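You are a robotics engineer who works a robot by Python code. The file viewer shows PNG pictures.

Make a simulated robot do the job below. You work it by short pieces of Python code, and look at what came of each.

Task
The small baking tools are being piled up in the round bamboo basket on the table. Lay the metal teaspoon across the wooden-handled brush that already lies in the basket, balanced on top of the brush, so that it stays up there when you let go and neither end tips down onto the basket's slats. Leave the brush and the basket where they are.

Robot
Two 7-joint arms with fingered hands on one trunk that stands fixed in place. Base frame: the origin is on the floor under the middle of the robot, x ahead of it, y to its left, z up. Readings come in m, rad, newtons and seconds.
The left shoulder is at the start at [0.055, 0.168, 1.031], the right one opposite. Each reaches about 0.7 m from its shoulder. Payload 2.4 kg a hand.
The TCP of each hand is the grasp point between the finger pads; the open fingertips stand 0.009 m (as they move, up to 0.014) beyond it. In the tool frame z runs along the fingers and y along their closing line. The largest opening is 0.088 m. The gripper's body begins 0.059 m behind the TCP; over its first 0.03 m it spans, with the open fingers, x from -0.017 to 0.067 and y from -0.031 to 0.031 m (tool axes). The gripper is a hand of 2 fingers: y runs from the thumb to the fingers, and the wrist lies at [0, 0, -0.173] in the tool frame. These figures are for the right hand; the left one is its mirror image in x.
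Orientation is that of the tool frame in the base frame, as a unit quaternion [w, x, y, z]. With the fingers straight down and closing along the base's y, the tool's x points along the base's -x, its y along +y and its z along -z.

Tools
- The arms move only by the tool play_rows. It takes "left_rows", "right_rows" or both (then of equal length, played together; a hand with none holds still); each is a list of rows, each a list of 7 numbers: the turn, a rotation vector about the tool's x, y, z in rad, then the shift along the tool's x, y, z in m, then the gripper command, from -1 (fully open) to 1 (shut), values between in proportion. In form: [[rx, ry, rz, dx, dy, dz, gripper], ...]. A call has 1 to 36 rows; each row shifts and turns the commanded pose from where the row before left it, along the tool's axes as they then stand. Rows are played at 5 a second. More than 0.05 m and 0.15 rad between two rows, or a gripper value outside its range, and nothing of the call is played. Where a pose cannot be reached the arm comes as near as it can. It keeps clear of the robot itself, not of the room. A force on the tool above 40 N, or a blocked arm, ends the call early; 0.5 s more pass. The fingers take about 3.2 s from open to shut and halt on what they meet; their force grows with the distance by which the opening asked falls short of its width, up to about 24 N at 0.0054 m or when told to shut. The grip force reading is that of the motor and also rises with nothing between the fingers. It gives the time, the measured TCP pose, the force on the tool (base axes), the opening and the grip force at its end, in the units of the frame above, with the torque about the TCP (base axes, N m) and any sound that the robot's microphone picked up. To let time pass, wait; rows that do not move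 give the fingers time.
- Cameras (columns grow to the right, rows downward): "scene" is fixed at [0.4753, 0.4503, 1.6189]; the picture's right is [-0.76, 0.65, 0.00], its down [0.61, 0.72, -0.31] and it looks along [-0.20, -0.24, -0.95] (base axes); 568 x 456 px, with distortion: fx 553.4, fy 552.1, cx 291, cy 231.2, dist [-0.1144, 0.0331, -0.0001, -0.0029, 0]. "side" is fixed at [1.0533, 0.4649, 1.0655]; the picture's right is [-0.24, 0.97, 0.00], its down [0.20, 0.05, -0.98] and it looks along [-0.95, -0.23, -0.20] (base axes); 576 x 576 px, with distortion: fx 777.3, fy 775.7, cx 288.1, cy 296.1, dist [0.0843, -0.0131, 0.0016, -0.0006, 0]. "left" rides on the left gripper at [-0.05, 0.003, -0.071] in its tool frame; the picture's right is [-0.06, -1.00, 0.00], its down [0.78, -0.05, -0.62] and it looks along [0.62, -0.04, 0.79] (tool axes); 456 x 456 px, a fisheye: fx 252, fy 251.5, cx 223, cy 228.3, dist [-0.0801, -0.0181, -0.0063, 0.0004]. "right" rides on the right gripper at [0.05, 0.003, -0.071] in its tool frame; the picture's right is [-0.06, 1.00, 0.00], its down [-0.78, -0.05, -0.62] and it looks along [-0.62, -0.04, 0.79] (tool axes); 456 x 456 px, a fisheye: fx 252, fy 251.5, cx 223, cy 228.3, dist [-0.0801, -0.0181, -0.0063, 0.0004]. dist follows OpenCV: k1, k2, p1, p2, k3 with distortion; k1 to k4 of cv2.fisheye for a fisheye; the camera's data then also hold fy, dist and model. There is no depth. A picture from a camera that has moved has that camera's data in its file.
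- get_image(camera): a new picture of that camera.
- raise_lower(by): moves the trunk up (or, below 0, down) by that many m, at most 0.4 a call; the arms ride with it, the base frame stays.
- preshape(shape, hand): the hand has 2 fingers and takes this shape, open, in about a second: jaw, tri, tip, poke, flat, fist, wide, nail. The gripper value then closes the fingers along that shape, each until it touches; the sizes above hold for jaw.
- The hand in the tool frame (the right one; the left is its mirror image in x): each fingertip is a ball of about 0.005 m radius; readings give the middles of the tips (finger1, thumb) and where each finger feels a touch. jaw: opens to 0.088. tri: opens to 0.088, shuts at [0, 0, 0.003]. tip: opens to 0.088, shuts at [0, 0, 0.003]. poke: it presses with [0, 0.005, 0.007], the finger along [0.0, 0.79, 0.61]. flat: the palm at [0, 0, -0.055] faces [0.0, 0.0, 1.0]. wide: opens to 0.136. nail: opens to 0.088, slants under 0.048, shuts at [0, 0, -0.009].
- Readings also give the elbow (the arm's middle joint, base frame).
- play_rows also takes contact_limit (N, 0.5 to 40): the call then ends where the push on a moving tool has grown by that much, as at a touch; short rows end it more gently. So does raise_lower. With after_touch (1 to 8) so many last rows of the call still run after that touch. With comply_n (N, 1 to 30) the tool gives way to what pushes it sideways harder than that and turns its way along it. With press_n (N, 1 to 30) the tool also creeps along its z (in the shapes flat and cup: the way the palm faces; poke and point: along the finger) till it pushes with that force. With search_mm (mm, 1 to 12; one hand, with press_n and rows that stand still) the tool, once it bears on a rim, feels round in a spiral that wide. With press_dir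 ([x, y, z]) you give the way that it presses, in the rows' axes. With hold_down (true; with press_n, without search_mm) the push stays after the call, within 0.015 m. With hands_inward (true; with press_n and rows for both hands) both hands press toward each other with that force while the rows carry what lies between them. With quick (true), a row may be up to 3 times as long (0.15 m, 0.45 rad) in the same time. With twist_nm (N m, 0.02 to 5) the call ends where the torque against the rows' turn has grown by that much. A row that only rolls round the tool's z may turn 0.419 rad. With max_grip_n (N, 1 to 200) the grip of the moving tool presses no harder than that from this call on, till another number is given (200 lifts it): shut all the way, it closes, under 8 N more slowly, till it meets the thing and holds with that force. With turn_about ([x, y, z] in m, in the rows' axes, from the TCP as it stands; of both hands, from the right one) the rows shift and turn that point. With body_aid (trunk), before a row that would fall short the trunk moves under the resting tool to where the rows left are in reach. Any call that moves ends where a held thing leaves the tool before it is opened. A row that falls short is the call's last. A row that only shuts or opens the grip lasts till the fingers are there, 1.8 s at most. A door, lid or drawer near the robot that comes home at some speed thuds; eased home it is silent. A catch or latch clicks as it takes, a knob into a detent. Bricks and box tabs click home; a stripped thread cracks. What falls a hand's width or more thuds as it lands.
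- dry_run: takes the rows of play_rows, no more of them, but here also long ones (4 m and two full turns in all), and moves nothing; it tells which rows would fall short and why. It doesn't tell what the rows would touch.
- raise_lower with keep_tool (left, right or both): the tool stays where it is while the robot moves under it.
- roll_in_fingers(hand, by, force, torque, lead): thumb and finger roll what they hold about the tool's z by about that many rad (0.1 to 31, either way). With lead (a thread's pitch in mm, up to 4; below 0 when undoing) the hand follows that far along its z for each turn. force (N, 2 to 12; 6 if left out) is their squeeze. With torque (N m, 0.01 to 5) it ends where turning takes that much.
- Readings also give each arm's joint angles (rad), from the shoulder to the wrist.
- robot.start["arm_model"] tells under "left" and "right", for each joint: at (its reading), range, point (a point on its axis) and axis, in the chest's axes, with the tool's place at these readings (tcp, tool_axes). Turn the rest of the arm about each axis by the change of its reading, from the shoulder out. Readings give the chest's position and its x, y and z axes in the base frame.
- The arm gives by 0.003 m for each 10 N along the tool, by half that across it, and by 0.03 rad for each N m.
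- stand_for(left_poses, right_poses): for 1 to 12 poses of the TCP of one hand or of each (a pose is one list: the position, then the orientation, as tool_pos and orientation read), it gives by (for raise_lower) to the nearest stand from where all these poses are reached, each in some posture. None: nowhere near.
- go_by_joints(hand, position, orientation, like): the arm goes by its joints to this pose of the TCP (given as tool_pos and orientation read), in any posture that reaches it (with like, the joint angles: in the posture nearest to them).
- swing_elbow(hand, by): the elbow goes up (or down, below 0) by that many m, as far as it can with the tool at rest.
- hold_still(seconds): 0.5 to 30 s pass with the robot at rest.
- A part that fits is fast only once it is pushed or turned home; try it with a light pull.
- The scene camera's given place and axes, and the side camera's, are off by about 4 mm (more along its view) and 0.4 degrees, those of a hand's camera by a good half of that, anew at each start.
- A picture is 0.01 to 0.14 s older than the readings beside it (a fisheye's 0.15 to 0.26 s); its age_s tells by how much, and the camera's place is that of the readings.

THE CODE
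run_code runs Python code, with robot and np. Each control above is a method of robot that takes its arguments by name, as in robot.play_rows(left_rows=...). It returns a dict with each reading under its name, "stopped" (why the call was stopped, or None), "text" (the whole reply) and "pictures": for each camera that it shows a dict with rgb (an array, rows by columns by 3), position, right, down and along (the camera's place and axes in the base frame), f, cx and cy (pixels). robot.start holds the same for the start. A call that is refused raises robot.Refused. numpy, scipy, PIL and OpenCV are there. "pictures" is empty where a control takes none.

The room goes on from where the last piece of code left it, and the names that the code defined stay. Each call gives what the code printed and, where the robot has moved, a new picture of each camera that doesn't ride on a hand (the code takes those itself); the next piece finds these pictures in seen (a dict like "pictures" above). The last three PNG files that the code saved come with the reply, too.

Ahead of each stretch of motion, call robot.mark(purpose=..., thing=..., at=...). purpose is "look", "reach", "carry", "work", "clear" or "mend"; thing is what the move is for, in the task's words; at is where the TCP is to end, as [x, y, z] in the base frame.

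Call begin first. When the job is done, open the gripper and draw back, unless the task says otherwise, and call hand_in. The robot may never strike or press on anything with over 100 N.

Request:
begin()

```text
The code runs in /workdir/runs/start0.
time_s: 0.0
left_tool_pos: [0.2945, 0.3842, 1.0338]
left_orientation: [-0.002, 0.001, 1.0, 0.0]
left_contact_force: [-0.2, -0.1, 0.1]
left_torque: [0.03, 0.01, 0.03]
left_gripper_width: 0.0879
left_grip_force: 0.0
left_shape: jaw
left_fingertips: [[-0.0006, 0.0485, 0.0036], [-0.0002, -0.0499, 0.0031]]
left_joint angles: [0.241, 1.754, 0.417, 1.81, -1.243, 2.016, -1.227]
left_elbow: [0.074, 0.4353, 1.0934]
right_tool_pos: [0.353, 0.0643, 0.9817]
right_orientation: [-0.001, 0.0, 1.0, -0.001]
right_contact_force: [0.0, 0.1, 0.9]
right_torque: [-0.02, 0.05, 0.0]
right_gripper_width: 0.0881
right_grip_force: 0.1
right_shape: jaw
right_fingertips: [[-0.0004, 0.0483, 0.0043], [0.0, -0.049, 0.0033]]
right_joint angles: [1.735, 0.077, -1.129, 1.649, 1.632, -2.012, 0.021]
right_elbow: [0.323, -0.167, 1.0484]
trunk travel left (down, up): [-0.262, 0.588]
chest position: [0.0389, 0.0015, 1.0322]
chest axes: [[0.9899, -0.0003, -0.1421], [0.0, 1.0, -0.0019], [0.1421, 0.0018, 0.9899]]
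at 0 s; pictures: scene, side
```

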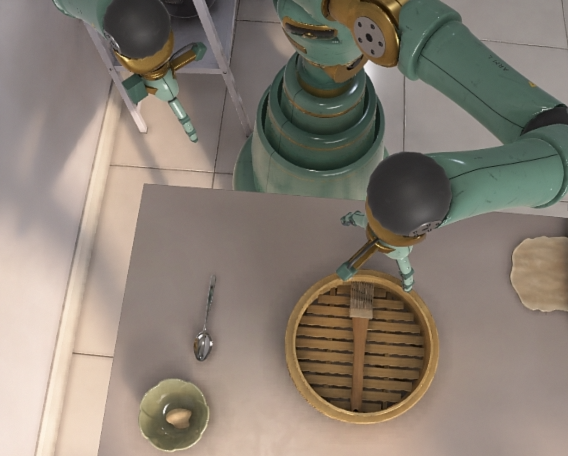

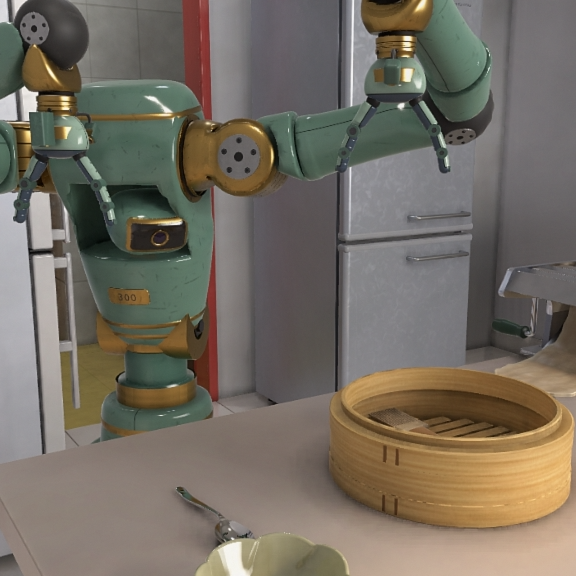

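```python
import cv2, json
from PIL import Image
print(robot.start.keys())
for k,v in robot.start.items():
    if k not in ('pictures','text'): print(k,v)
P={}
for c in ['scene','side','left','right']:
    r=robot.get_image(camera=c)
    P[c]=r['pictures'][c]
    print(c,{k:v for k,v in P[c].items() if k!='rgb'})
def up(p,box,s,name):
    x0,y0,x1,y1=box
    im=Image.fromarray(p['rgb']).crop(box).resize(((x1-x0)*s,(y1-y0)*s),Image.BICUBIC); im.save(name)
up(P['scene'],(120,240,460,456),4,'a.png')
Image.fromarray(np.hstack([P['left']['rgb'],P['right']['rgb']])).resize((1824,912),Image.BICUBIC).save('b.png')
up(P['side'],(150,350,576,576),3,'c.png')
```

```text
dict_keys(['stopped', 'text', 'time_s', 'left_tool_pos', 'left_orientation', 'left_contact_force', 'left_torque', 'left_gripper_width', 'left_grip_force', 'left_shape', 'left_fingertips', 'left_joint angles', 'left_elbow', 'right_tool_pos', 'right_orientation', 'right_contact_force', 'right_torque', 'right_gripper_width', 'right_grip_force', 'right_shape', 'right_fingertips', 'right_joint angles', 'right_elbow', 'trunk travel left (down, up)', 'chest position', 'chest axes', 'pictures', 'arm_model'])
stopped None
time_s 0.0
left_tool_pos [0.2945, 0.3842, 1.0338]
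left_orientation [-0.002, 0.001, 1.0, 0.0]
left_contact_force [-0.2, -0.1, 0.1]
left_torque [0.03, 0.01, 0.03]
left_gripper_width 0.0879
left_grip_force 0.0
left_shape jaw
left_fingertips [[-0.0006, 0.0485, 0.0036], [-0.0002, -0.0499, 0.0031]]
left_joint angles [0.241, 1.754, 0.417, 1.81, -1.243, 2.016, -1.227]
left_elbow [0.074, 0.4353, 1.0934]
right_tool_pos [0.353, 0.0643, 0.9817]
right_orientation [-0.001, 0.0, 1.0, -0.001]
right_contact_force [0.0, 0.1, 0.9]
right_torque [-0.02, 0.05, 0.0]
right_gripper_width 0.0881
right_grip_force 0.1
right_shape jaw
right_fingertips [[-0.0004, 0.0483, 0.0043], [0.0, -0.049, 0.0033]]
right_joint angles [1.735, 0.077, -1.129, 1.649, 1.632, -2.012, 0.021]
right_elbow [0.323, -0.167, 1.0484]
trunk travel left (down, up) [-0.262, 0.588]
chest position [0.0389, 0.0015, 1.0322]
chest axes [[0.9899, -0.0003, -0.1421], [0.0, 1.0, -0.0019], [0.1421, 0.0018, 0.9899]]
arm_model {'left': {'at': [0.24103, 1.75423, 0.41696, 1.81043, -1.24267, 2.01568, -1.22644], 'range': [[-1.15192, 2.96706], [-0.40143, 2.56563], [-2.56563, 2.56563], [0.03491, 2.51327], [-2.86234, 2.86234], [-2.00713, 2.00713], [-3.00197, 3.00197]], 'point': [[0.0165, 0.1018, 0.0002], [0.0165, 0.1659, 0.0003], [0.0129, 0.2456, 0.0149], [0.0262, 0.4296, 0.0654], [0.0924, 0.4309, 0.1179], [0.2245, 0.379, 0.2108], [0.2325, 0.3792, 0.1564]], 'axis': [[0.0003, -1.0, -0.0018], [0.9703, -0.0002, 0.242], [0.0444, -0.9829, -0.1788], [0.6104, 0.1684, -0.774], [-0.7788, 0.3059, -0.5477], [0.3336, 0.9413, 0.0515], [-0.1445, -0.003, 0.9895]], 'slides': [False, False, False, False, False, False, False], 'tcp': [0.2495, 0.3795, 0.0395], 'tool_axes': [[-0.9895, 0.0, -0.1445], [-0.0004, 1.0, 0.0029], [0.1445, 0.003, -0.9895]]}, 'right': {'at': [1.73503, 0.07592, -1.12836, 1.64899, 1.63241, -2.01149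, 0.02007], 'range': [[-1.15192, 2.96706], [-0.40143, 2.56563], [-2.56563, 2.56563], [0.03491, 2.51327], [-2.86234, 2.86234], [-2.00713, 2.00713], [-3.00197, 3.00197]], 'point': [[0.0165, -0.1056, -0.0002], [0.0166, -0.1697, -0.0003], [0.0963, -0.1759, 0.0132], [0.2823, -0.1655, 0.0566], [0.3028, -0.0935, 0.0957], [0.2891, 0.0598, 0.1672], [0.297, 0.0599, 0.1127]], 'axis': [[0.0003, -1.0, -0.0018], [0.1668, 0.0019, -0.986], [0.9832, -0.0759, 0.1662], [-0.1827, -0.4285, 0.8849], [-0.0808, 0.9035, 0.4209], [0.9892, 0.0209, 0.1448], [0.1448, 0.0017, -0.9895]], 'slides': [False, False, False, False, False, False, False], 'tcp': [0.3141, 0.0601, -0.0041], 'tool_axes': [[-0.9895, -0.0008, -0.1448], [-0.0011, 1.0, 0.0016], [0.1448, 0.0017, -0.9895]]}}
scene {'position': array([0.4753, 0.4503, 1.6189]), 'right': array([-0.763 ,  0.6464,  0.    ]), 'down': array([ 0.6138,  0.7245, -0.3136]), 'along': array([-0.2027, -0.2393, -0.9495]), 'f': 553.4, 'cx': 291.0, 'cy': 231.2, 'fy': 552.1, 'dist': array([-1.144e-01,  3.310e-02, -1.000e-04, -2.900e-03,  0.000e+00]), 'model': 'radial', 'age_s': 0.026}
side {'position': array([1.0533, 0.4649, 1.0655]), 'right': array([-0.2356,  0.9718,  0.    ]), 'down': array([ 0.1956,  0.0474, -0.9795]), 'along': array([-0.952 , -0.2308, -0.2012]), 'f': 777.3, 'cx': 288.1, 'cy': 296.1, 'fy': 775.7, 'dist': array([ 0.0843, -0.0131,  0.0016, -0.0006,  0.    ]), 'model': 'radial', 'age_s': 0.053}
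left {'position': array([0.3463, 0.387 , 1.1056]), 'right': array([ 6.32e-02, -9.98e-01, -8.00e-04]), 'down': array([-0.7842, -0.0502,  0.6184]), 'along': array([-0.6173, -0.0385, -0.7858]), 'f': 252.0, 'cx': 223.0, 'cy': 228.3, 'fy': 251.5, 'dist': array([-0.0801, -0.0181, -0.0063,  0.0004]), 'model': 'fisheye', 'age_s': 0.207}
right {'position': array([0.3008, 0.0679, 1.0538]), 'right': array([ 0.0613,  0.9981, -0.003 ]), 'down': array([ 0.7846, -0.0463,  0.6183]), 'along': array([ 0.6169, -0.0403, -0.786 ]), 'f': 252.0, 'cx': 223.0, 'cy': 228.3, 'fy': 251.5, 'dist': array([-0.0801, -0.0181, -0.0063,  0.0004]), 'model': 'fisheye', 'age_s': 0.209}
at 0 s; pictures: a.png, b.png, c.png
```

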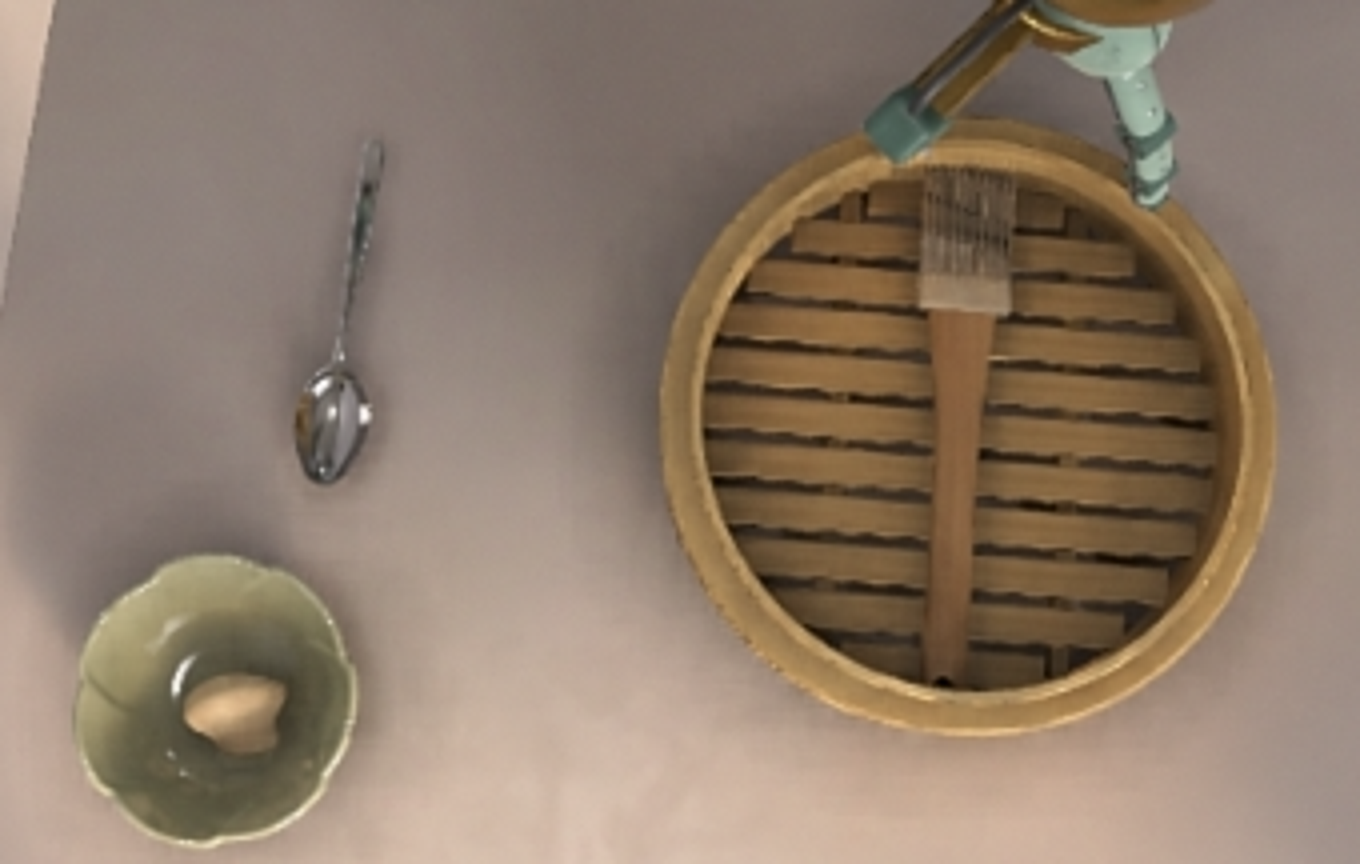

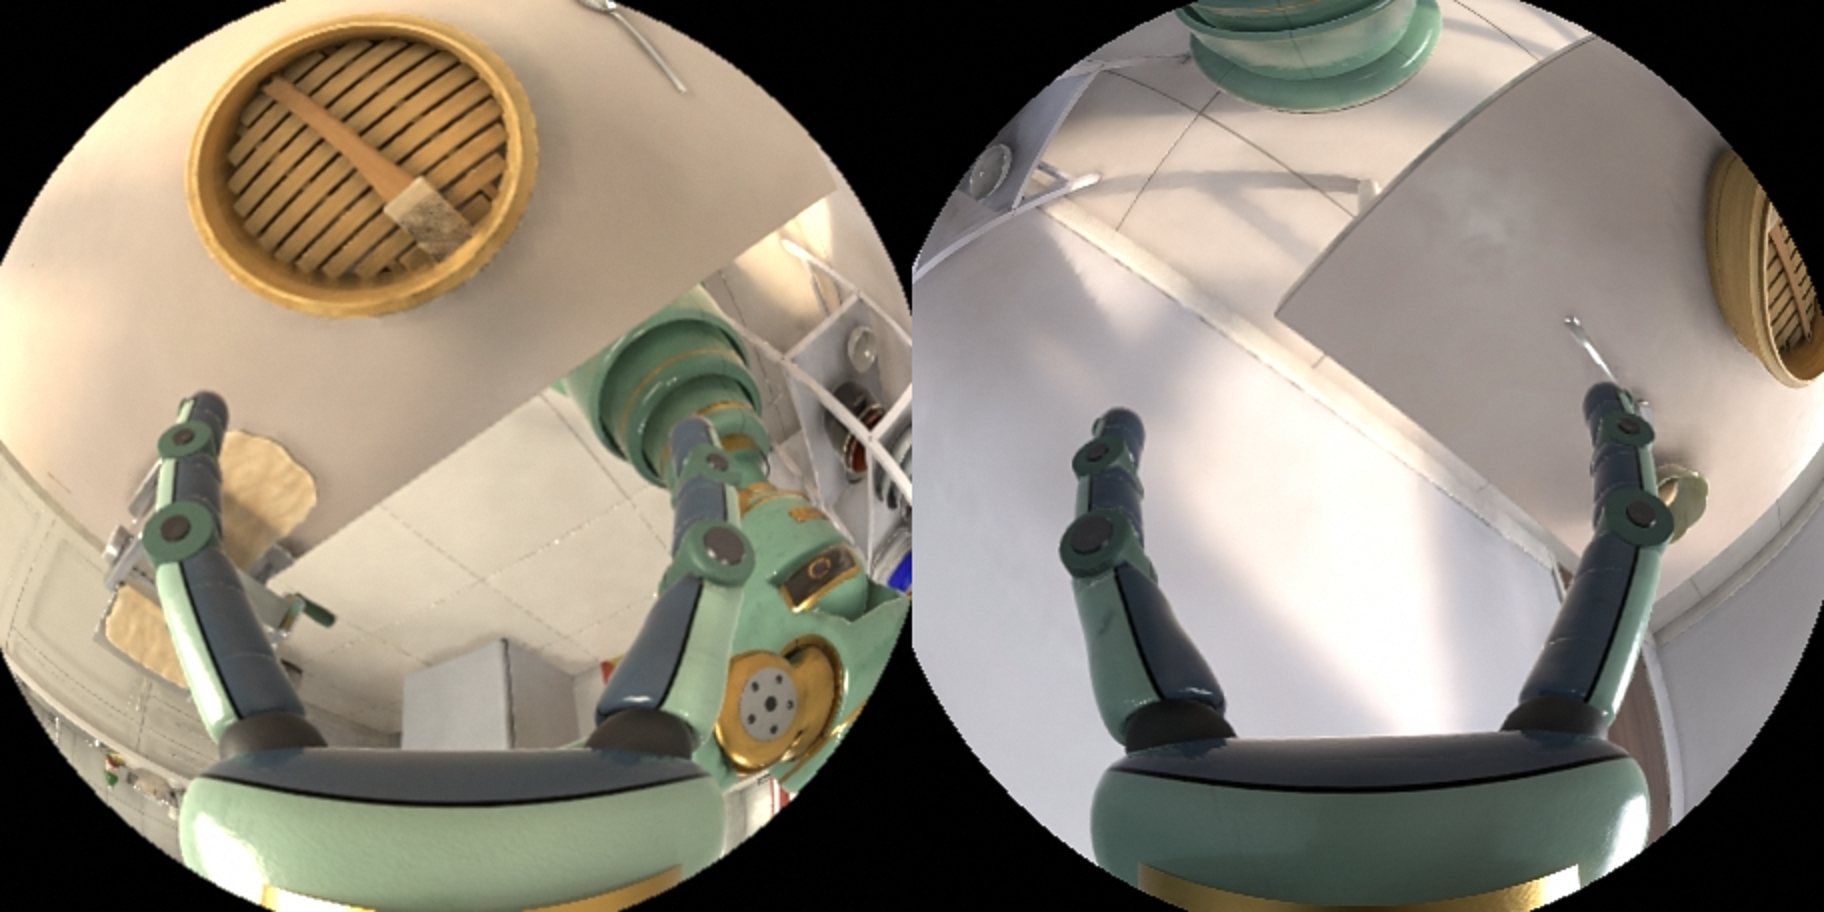

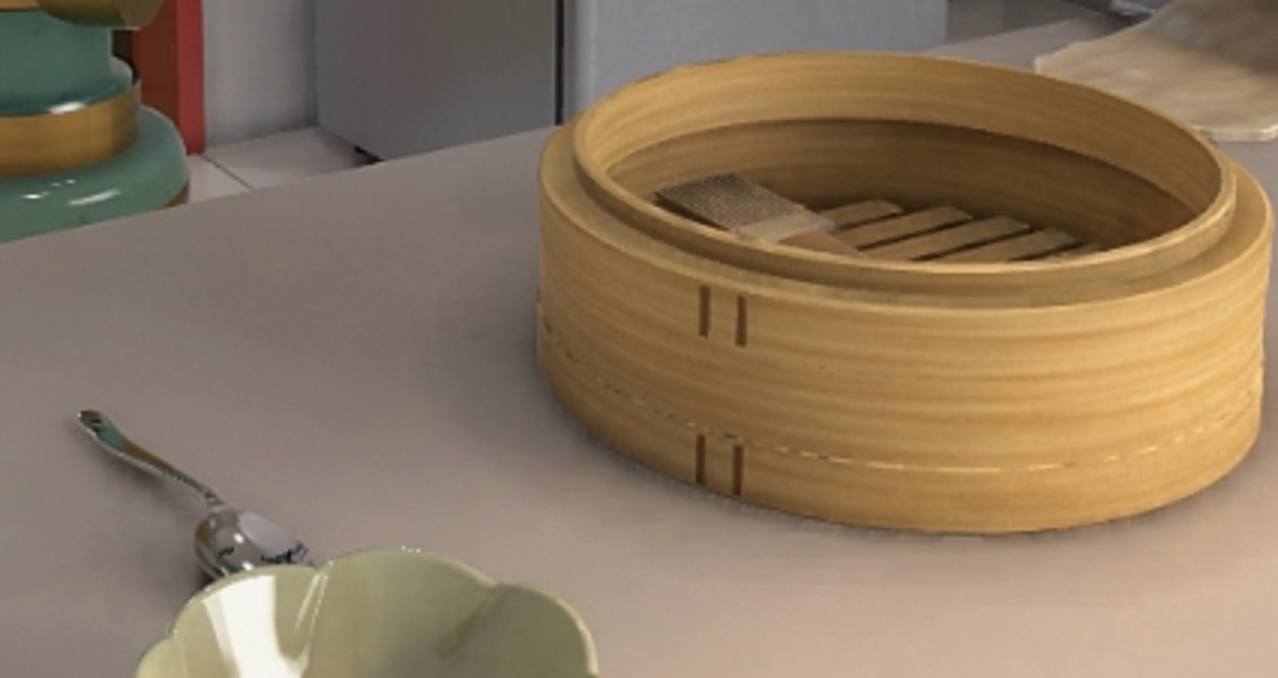

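```python
from scipy.spatial.transform import Rotation as Rot
def Kof(p): return np.array([[p['f'],0,p['cx']],[0,p.get('fy',p['f']),p['cy']],[0,0,1.]])
def Rc(p):
    M=np.stack([p['right'],p['down'],p['along']],1)
    u,s,vt=np.linalg.svd(M); return u@vt
def ray(p,uv):
    a=np.array(uv,float).reshape(-1,1,2)
    if p['model']=='fisheye': n=cv2.fisheye.undistortPoints(a,Kof(p),np.array(p['dist'],float))
    else: n=cv2.undistortPoints(a,Kof(p),np.array(p['dist'],float))
    n=n.reshape(-1,2); d=np.c_[n,np.ones(len(n))]@Rc(p).T
    d/=np.linalg.norm(d,axis=1)[:,None]
    return d[0] if np.ndim(uv)==1 else d
def proj(p,X):
    X_=np.array(X,float).reshape(-1,3); c=(X_-p['position'])@Rc(p)
    if p['model']=='fisheye': u,_=cv2.fisheye.projectPoints(c.reshape(-1,1,3),np.zeros(3),np.zeros(3),Kof(p),np.array(p['dist'],float))
    else: u,_=cv2.projectPoints(c,np.zeros(3),np.zeros(3),Kof(p),np.array(p['dist'],float))
    u=u.reshape(-1,2); return u[0] if np.ndim(X)==1 else u
def onz(p,uv,z):
    d=ray(p,uv); o=np.array(p['position'])
    if d.ndim==1: return o+d*(z-o[2])/d[2]
    return o+d*((z-o[2])/d[:,2])[:,None]
def tri(obs):
    A=np.zeros((3,3));b=np.zeros(3)
    for p,uv in obs:
        d=ray(p,uv);M=np.eye(3)-np.outer(d,d);A+=M;b+=M@p['position']
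    X=np.linalg.solve(A,b)
    return X,[np.round(proj(p,X)-uv,1) for p,uv in obs]
def up(p,box,s,name,marks=None):
    x0,y0,x1,y1=box
    im=np.array(Image.fromarray(p['rgb']).crop(box).resize(((x1-x0)*s,(y1-y0)*s),Image.BICUBIC))
    if marks is not None:
        for u in np.array(marks).reshape(-1,2):
            cv2.circle(im,(int((u[0]+.5-x0)*s),int((u[1]+.5-y0)*s)),2,(255,0,0),-1)
    Image.fromarray(im).save(name); return im
def px(box,s,uv): return np.array([box[0]+uv[0]/s-.5,box[1]+uv[1]/s-.5])
bs=(120,240);bd=(150,350)
print('handle end',tri([(P['scene'],px(bs,4,(374,140))),(P['side'],px(bd,3,(84,411))),(P['left'],px((0,0),2,(686,92))),(P['right'],px((0,0),2,(1568-912,318)))]))
print('neck',tri([(P['scene'],px(bs,4,(337,364))),(P['side'],px(bd,3,(218,508))),(P['left'],px((0,0),2,(612,8)))]))
print('table corner',tri([(P['scene'],(144,183)),(P['left'],px((0,0),2,(838,194))),(P['right'],px((0,0),2,(1276-912,317)))]))
up(P['scene'],(175,265,235,370),10,'a.png')
up(P['left'],(85,0,285,170),6,'b.png')
up(P['side'],(165,475,275,555),10,'c.png')
```

```text
handle end (array([0.43022873, 0.20759587, 0.74769541]), [array([ 2.3, -0.4]), array([-2.3,  3.1]), array([1.2, 1.3]), array([1.4, 2.7])])
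neck (array([0.50028548, 0.27470055, 0.76275478]), [array([1.3, 1.9]), array([-1.8, -0.4]), array([1.4, 0.5])])
table corner (array([0.42203765, 0.00078337, 0.74053602]), [array([2.7, 0.5]), array([ 0.4, -1.3]), array([-2. , -0.4])])
at 0 s; pictures: a.png, b.png, c.png
```

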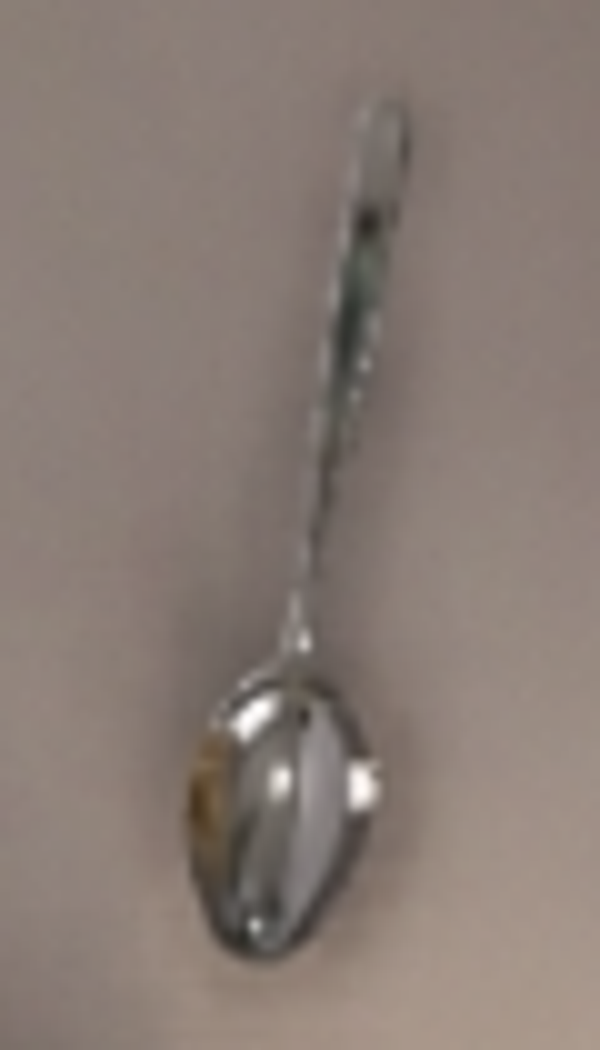

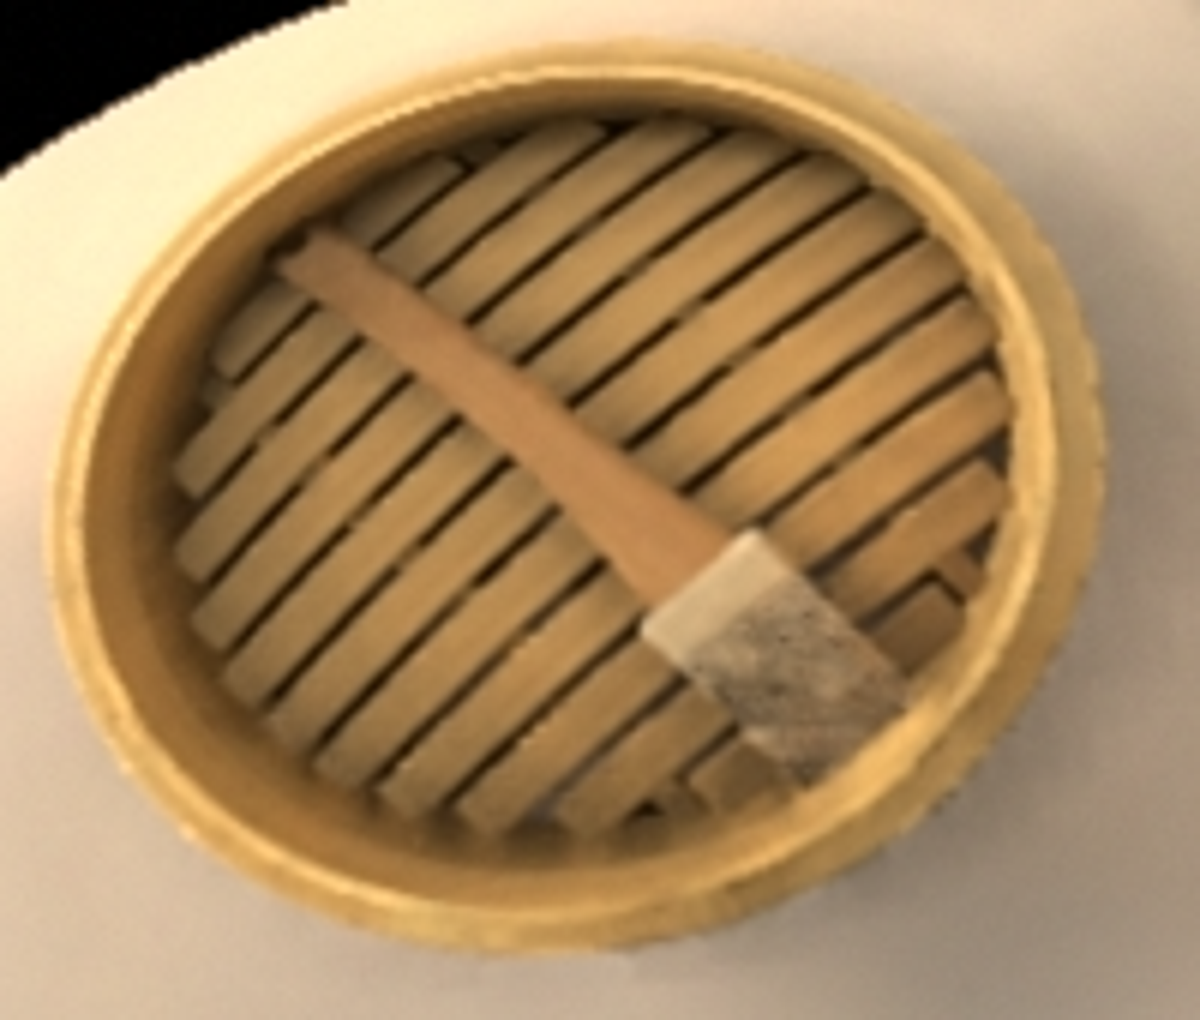

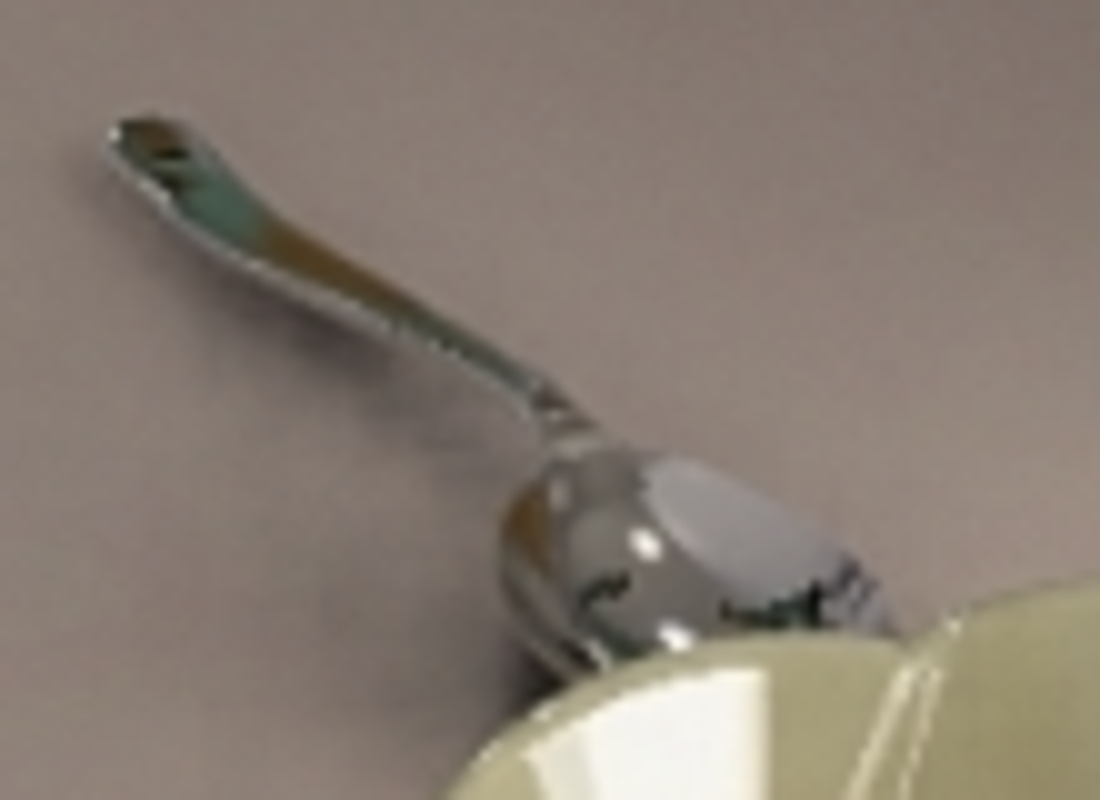

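```python
up(P['scene'],(280,262,445,430),7,'a.png')
up(P['side'],(325,360,576,535),6,'b.png')
up(P['left'],(275,0,365,60),12,'c.png')
```

```text
at 0 s; pictures: a.png, b.png, c.png
```

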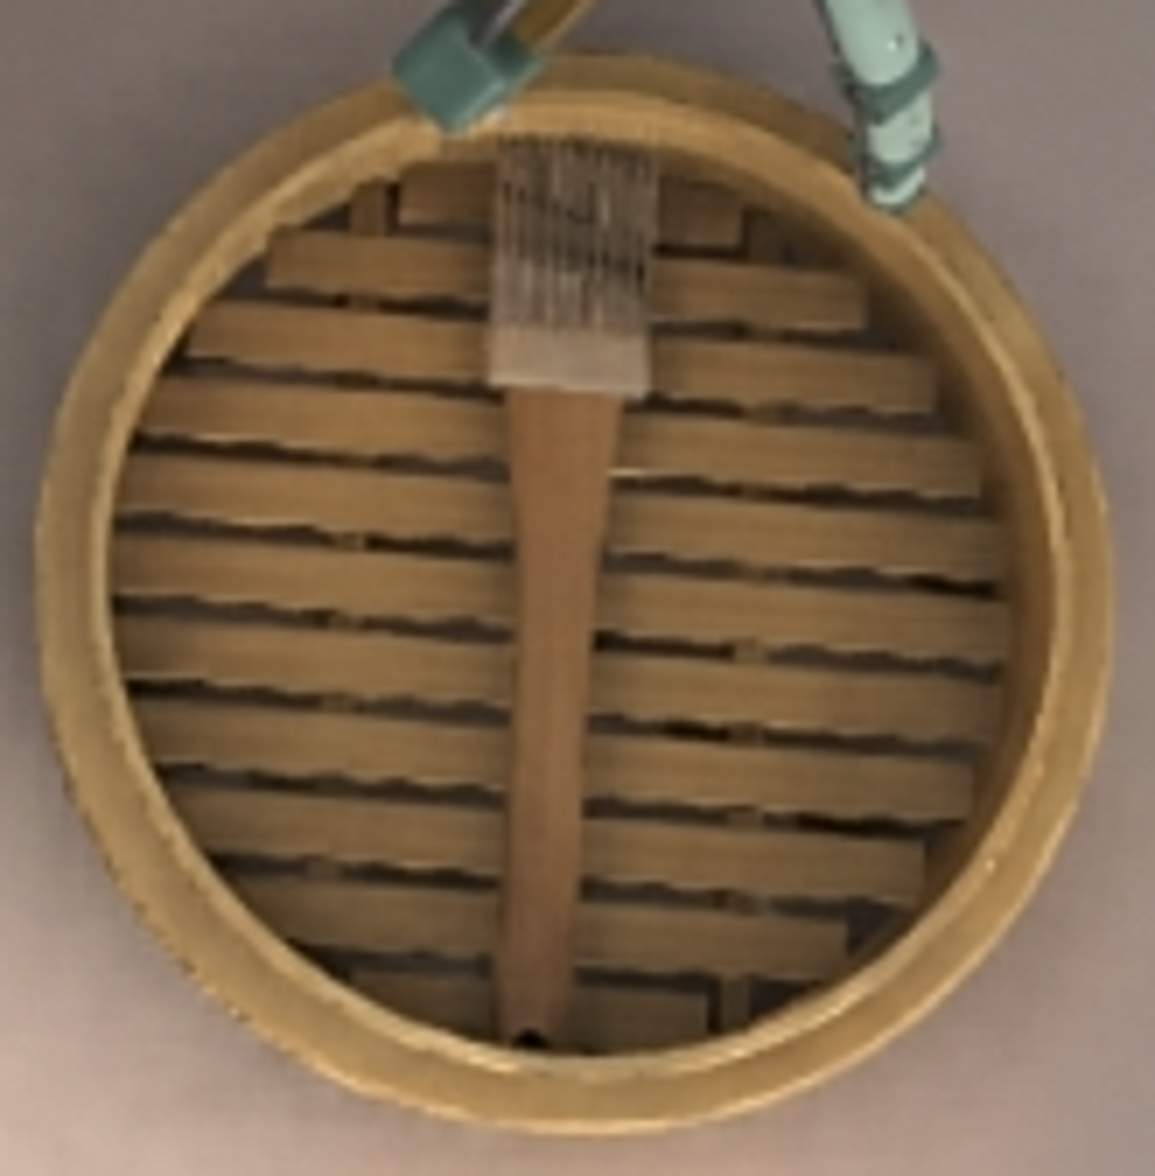

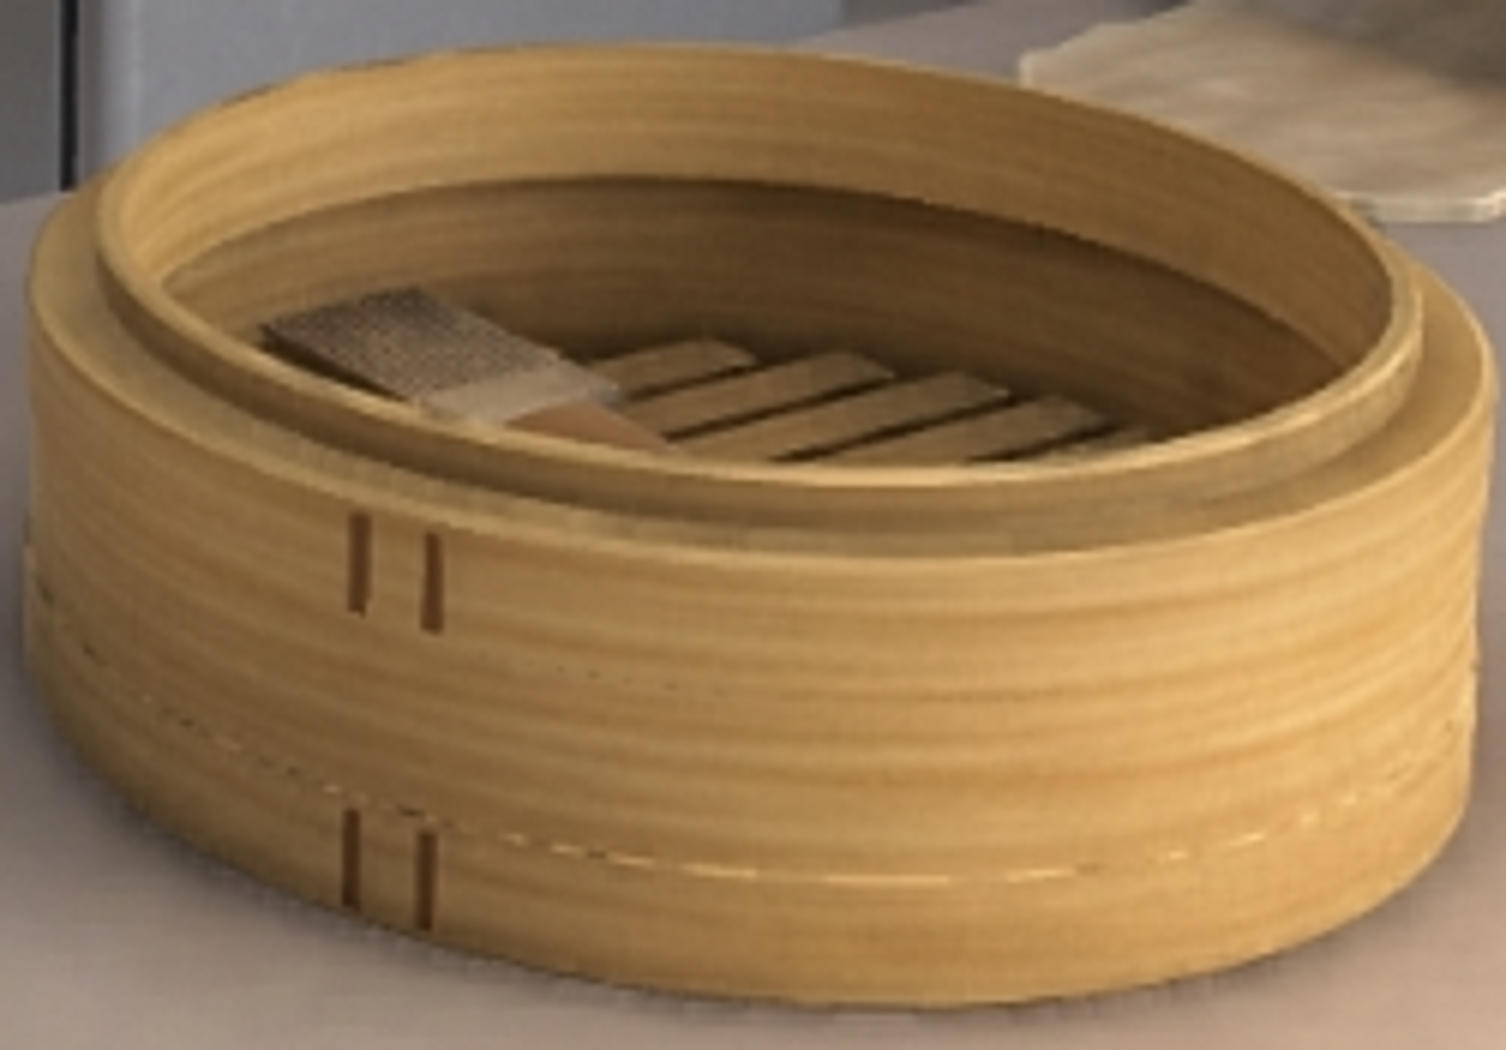

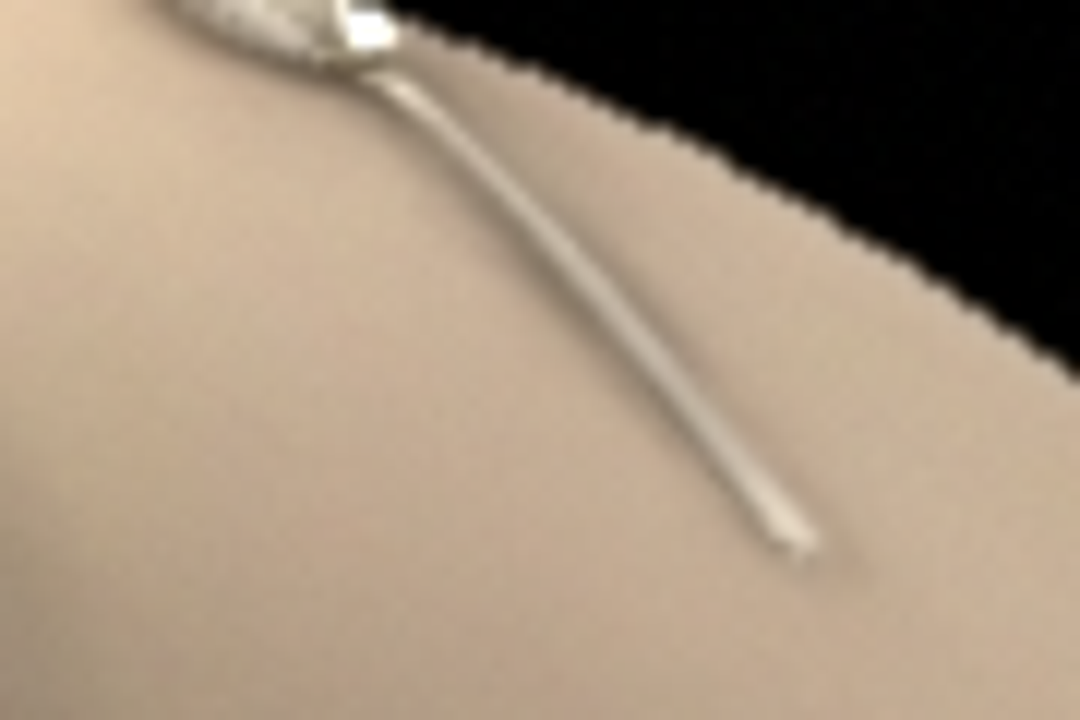

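```python
from scipy.optimize import least_squares
np.set_printoptions(precision=4,suppress=True,linewidth=160)
S=lambda u,v:(P['scene'],px((280,262),7,(u,v)))
D=lambda u,v:(P['side'],px((325,360),6,(u,v)))
L=lambda u,v:(P['left'],px((85,0),6,(u,v)))
pts={
'fer_R':[S(648,396),L(642,630),D(614,385)],
'fer_L':[S(489,386),L(752,530),D(480,424)],
'bri_R':[S(660,146),D(415,287)],
'bri_L':[S(500,138),D(263,327)],
'hole':[S(530,1036),L(298,248)],
'slat3R':[S(933,414),L(456,812),D(755,358)],
'slat2R':[S(864,330),L(553,818)],
'slat4R':[S(978,497),L(380,795),D(893,372)],
'slat11R':[S(706,993),L(235,378)],
'slat10R':[S(845,975),L(175,470)],
'slat11L':[S(355,968),L(462,170)],
'slat2L':[S(266,284),L(982,458)],
}
X={}
for k,o in pts.items():
    X[k],e=tri(o); print(k,X[k],e)
# rim top centre line
rim=[S(102,560),S(135,400),S(230,240),S(600,97),S(800,160),S(1000,370),S(1062,600),S(1010,840),S(800,1030),S(590,1070),S(350,1005),S(170,800),
 D(110,230),D(300,82),D(700,45),D(1100,115),D(1405,300),D(1250,425),D(900,475),D(500,432),D(200,320),
 L(75,520),L(180,250),L(560,72),L(850,145),L(1035,450),L(900,740),L(520,915),L(200,810)]
def f(q):
    return [np.linalg.norm(onz(p,uv,q[2])[:2]-q[:2])-q[3] for p,uv in rim]
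r=least_squares(f,[0.35,0.4,0.81,0.1]);print(r.x,np.array(r.fun))
bot=[D(30,670),D(200,850),D(500,965),D(900,1003),D(1250,945),D(1440,830)]
for z in (0.735,0.74,0.745): print(z,[np.linalg.norm(onz(p,uv,z)[:2]-r.x[:2]).round(4) for p,uv in bot])
```

```text
fer_R [0.2915 0.4251 0.7791] [array([-0. , -0.5]), array([-0.4, -0.3]), array([0.1, 0.1])]
fer_L [0.3162 0.4027 0.7796] [array([1. , 0.3]), array([-0.5, -0.5]), array([-2.1, -0.1])]
bri_R [0.252  0.3868 0.7796] [array([0.3, 0.3]), array([-0.5, -0.1])]
bri_L [0.2779 0.3627 0.7792] [array([0.5, 0.4]), array([-0.9, -0.1])]
hole [0.4003 0.5111 0.7689] [array([ 0.8, -0. ]), array([ 0.6, -0.6])]
slat3R [0.2458 0.4615 0.7719] [array([-4. , -3.7]), array([ 4.6, -0.7]), array([14.3, -0.9])]
slat2R [0.2419 0.446  0.7666] [array([ 0.2, -0.2]), array([-0. , -0.3])]
slat4R [0.2508 0.4821 0.7729] [array([-3.5, -3.5]), array([ 3. , -0.6]), array([11.6, -0.8])]
slat11R [0.3649 0.5297 0.7578] [array([ 0.4, -0.1]), array([ 0.2, -0.4])]
slat10R [0.3403 0.5464 0.7567] [array([-0.2,  0.1]), array([-0.1,  0.2])]
slat11L [0.4189 0.4764 0.7565] [array([0.4, 0.1]), array([ 0.3, -0.2])]
slat2L [0.3362 0.3519 0.7615] [array([0.6, 0.5]), array([ 0.9, -0. ])]
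[0.3348 0.4455 0.8227 0.098 ] [ 0.0018  0.0014  0.0023  0.0017  0.0001 -0.0015 -0.0003  0.0023  0.0021  0.0013  0.002  -0.0004  0.0007  0.0008  0.0041 -0.0025 -0.     -0.0006  0.002
  0.0008 -0.0009 -0.0031 -0.001  -0.0025 -0.0048 -0.0018 -0.0032 -0.0006 -0.0002]
0.735 [np.float64(0.1131), np.float64(0.0928), np.float64(0.0837), np.float64(0.0808), np.float64(0.0897), np.float64(0.1084)]
0.74 [np.float64(0.1112), np.float64(0.0979), np.float64(0.0927), np.float64(0.0899), np.float64(0.0944), np.float64(0.1074)]
0.745 [np.float64(0.1104), np.float64(0.1037), np.float64(0.1018), np.float64(0.0992), np.float64(0.1), np.float64(0.1075)]
at 0 s; pictures: none, as the robot has not moved
```

```python
Ss=lambda u,v:(P['scene'],px((175,265),10,(u,v)))
Ds=lambda u,v:(P['side'],px((165,475),10,(u,v)))
A,e=tri([Ss(388,95),Ds(135,117)]);print(A,e)
B,e=tri([Ss(292,672),Ds(585,452)]);print(B,e)
T=onz(*Ss(255,965),0.758);print(T,np.linalg.norm((T-A)[:2]))
u=(B-A);u[2]=0;u/=np.linalg.norm(u);n=np.array([-u[1],u[0],0]);print(u,np.degrees(np.arctan2(u[1],u[0])))
def onplane(p,uv,P0,n):
    d=ray(p,uv);o=p['position'];return o+d*((P0-o)@n)/(d@n)
for uv in [(135,117),(160,150),(195,190),(260,240),(340,278),(415,320),(485,363),(540,395),(585,452)]:
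    q=onplane(*Ds(*uv),A,n);print(uv,round((q-A)@u,4),q[2].round(4))
for a,b in [((355,140),(412,148)),((340,230),(398,238)),((322,350),(372,358)),((308,470),(340,475)),((295,570),(318,573)),((190,800),(378,830))]:
    qa,qb=onz(*Ss(*a),.755),onz(*Ss(*b),.755);print(((qa+qb)/2-A)@u,np.linalg.norm(qa-qb))
def Rdown(deg):
    a=np.radians(deg);x=np.array([np.cos(a),np.sin(a),0]);z=np.array([0,0,-1.]);return Rot.from_matrix(np.stack([x,np.cross(z,x),z],1))
def q2R(q): return Rot.from_quat([q[1],q[2],q[3],q[0]])
def R2q(R): q=R.as_quat();return [q[3],q[0],q[1],q[2]]
def rows_from(poses,grips):
    rows=[]
    for (p0,R0),(p1,R1),g in zip(poses[:-1],poses[1:],grips):
        rows.append([*(R0.inv()*R1).as_rotvec(),*R0.inv().apply(np.array(p1)-p0),g])
    return [[float(v) for v in r] for r in rows]
st=robot.start
p0=np.array(st['left_tool_pos']);R0=q2R(st['left_orientation'])
for fin in (330,315,135,120):
    poses=[(p0,R0),(np.array([.48,.255,.85]),Rdown(225)),(np.array([.48,.255,.757]),Rdown(225)),(np.array([.48,.255,.86]),Rdown(225)),(np.array([.31,.40,.87]),Rdown(fin)),(np.array([.31,.40,.785]),Rdown(fin))]
    print(fin,robot.dry_run(left_rows=rows_from(poses,[-1]*5))['text'])
```

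```text
[0.4323 0.2089 0.7526] [array([1.1, 0.8]), array([-2.4, -0.5])]
[0.5008 0.2748 0.7625] [array([1.2, 0.9]), array([-2.8, -0.6])]
[0.5335 0.3035 0.758 ] 0.13850584509419767
[0.7211 0.6928 0.    ] 43.85360594628977
(135, 117) 0.0059 0.7545
(160, 150) 0.0117 0.7537
(195, 190) 0.0197 0.7532
(260, 240) 0.0344 0.7546
(340, 278) 0.0518 0.7585
(415, 320) 0.0673 0.7614
(485, 363) 0.0813 0.7636
(540, 395) 0.0919 0.7655
(585, 452) 0.1003 0.7643
0.007460314431192868 0.009303174172500312
0.022315839092984995 0.009416510841020916
0.04195861444002924 0.008100287762678184
0.061152047549272205 0.0051490745750231055
0.0769938391306644 0.0036655482252752236
0.11501605535739792 0.029751396642571547
330 every row is in reach
left fingertips at the last pose, as now bent (base frame): [[0.285, 0.356, 0.783], [0.334, 0.442, 0.783]]
315 every row is in reach
left fingertips at the last pose, as now bent (base frame): [[0.275, 0.364, 0.783], [0.345, 0.434, 0.783]]
135 every row is in reach
left fingertips at the last pose, as now bent (base frame): [[0.344, 0.433, 0.783], [0.274, 0.363, 0.783]]
120 every row is in reach
left fingertips at the last pose, as now bent (base frame): [[0.352, 0.423, 0.783], [0.266, 0.373, 0.783]]
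at 0 s; pictures: scene, side
```

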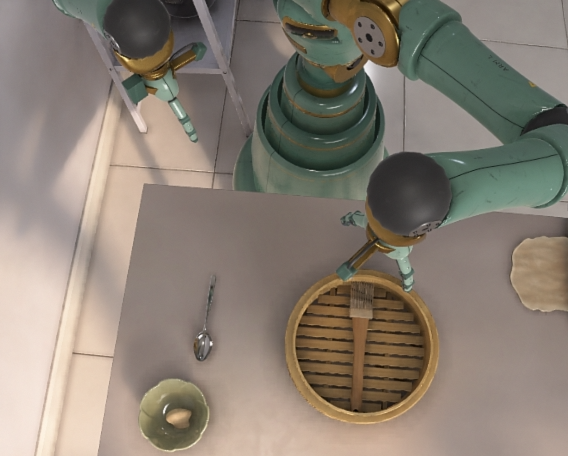

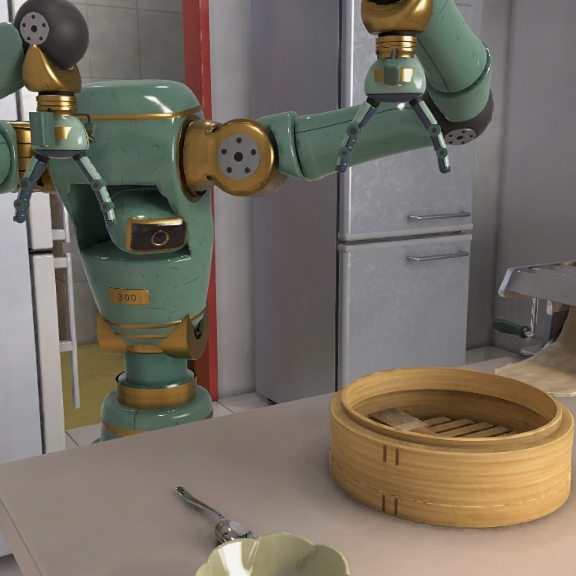

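```python
from scipy.spatial.transform import Slerp
last=robot.start
def cur(): return np.array(last['left_tool_pos']),q2R(last['left_orientation'])
def gv(w): return float(np.clip(1-2*w/0.088,-1,1))
def show(r):
    for k in ('stopped','time_s','left_tool_pos','left_orientation','left_contact_force','left_torque','left_gripper_width','left_grip_force','left_fingertips','left_joint angles'): print(k,r.get(k))
    for k in r:
        if 'touch' in k or 'sound' in k: print(k,r[k])
def play(rows,**kw):
    global last
    last=robot.play_rows(left_rows=rows,**kw);show(last);return last
def line(p1,R1,n,g0,g1=None):
    p0,R0=cur();t=np.linspace(0,1,n+1);s=0.5*t+0.5*(3*t**2-2*t**3)
    sl=Slerp([0,1],Rot.concatenate([R0,R1]))
    poses=[(p0+(np.array(p1)-p0)*k,sl(min(k,1.))) for k in s]
    return rows_from(poses,np.linspace(g0,g0 if g1 is None else g1,n+1)[1:])
def pic(c): return robot.get_image(camera=c)['pictures'][c]
G0=A+u*0.078
robot.mark(purpose='reach',thing='metal teaspoon',at=[float(G0[0]),float(G0[1]),0.762])
play(line([0.40,0.32,0.92],Rdown(204),8,-1,-0.15))
L1=pic('left');S1=pic('scene');D1=pic('side');R1=pic('right')
up(L1,(0,0,456,456),3,'a.png');
```

```text
stopped None
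time_s 2.7
left_tool_pos [0.3992, 0.3188, 0.9237]
left_orientation [0.0, -0.209, 0.978, 0.0]
left_contact_force [-0.1, 0.2, -0.9]
left_torque [0.04, -0.01, -0.05]
left_gripper_width 0.0495
left_grip_force 0.1
left_fingertips [[0.0001, 0.0296, 0.005], [-0.0002, -0.0312, 0.0032]]
left_joint angles [-0.401, 2.173, 0.398, 1.74, -1.093, 1.283, -0.77]
at 3 s; pictures: scene, side, a.png
```

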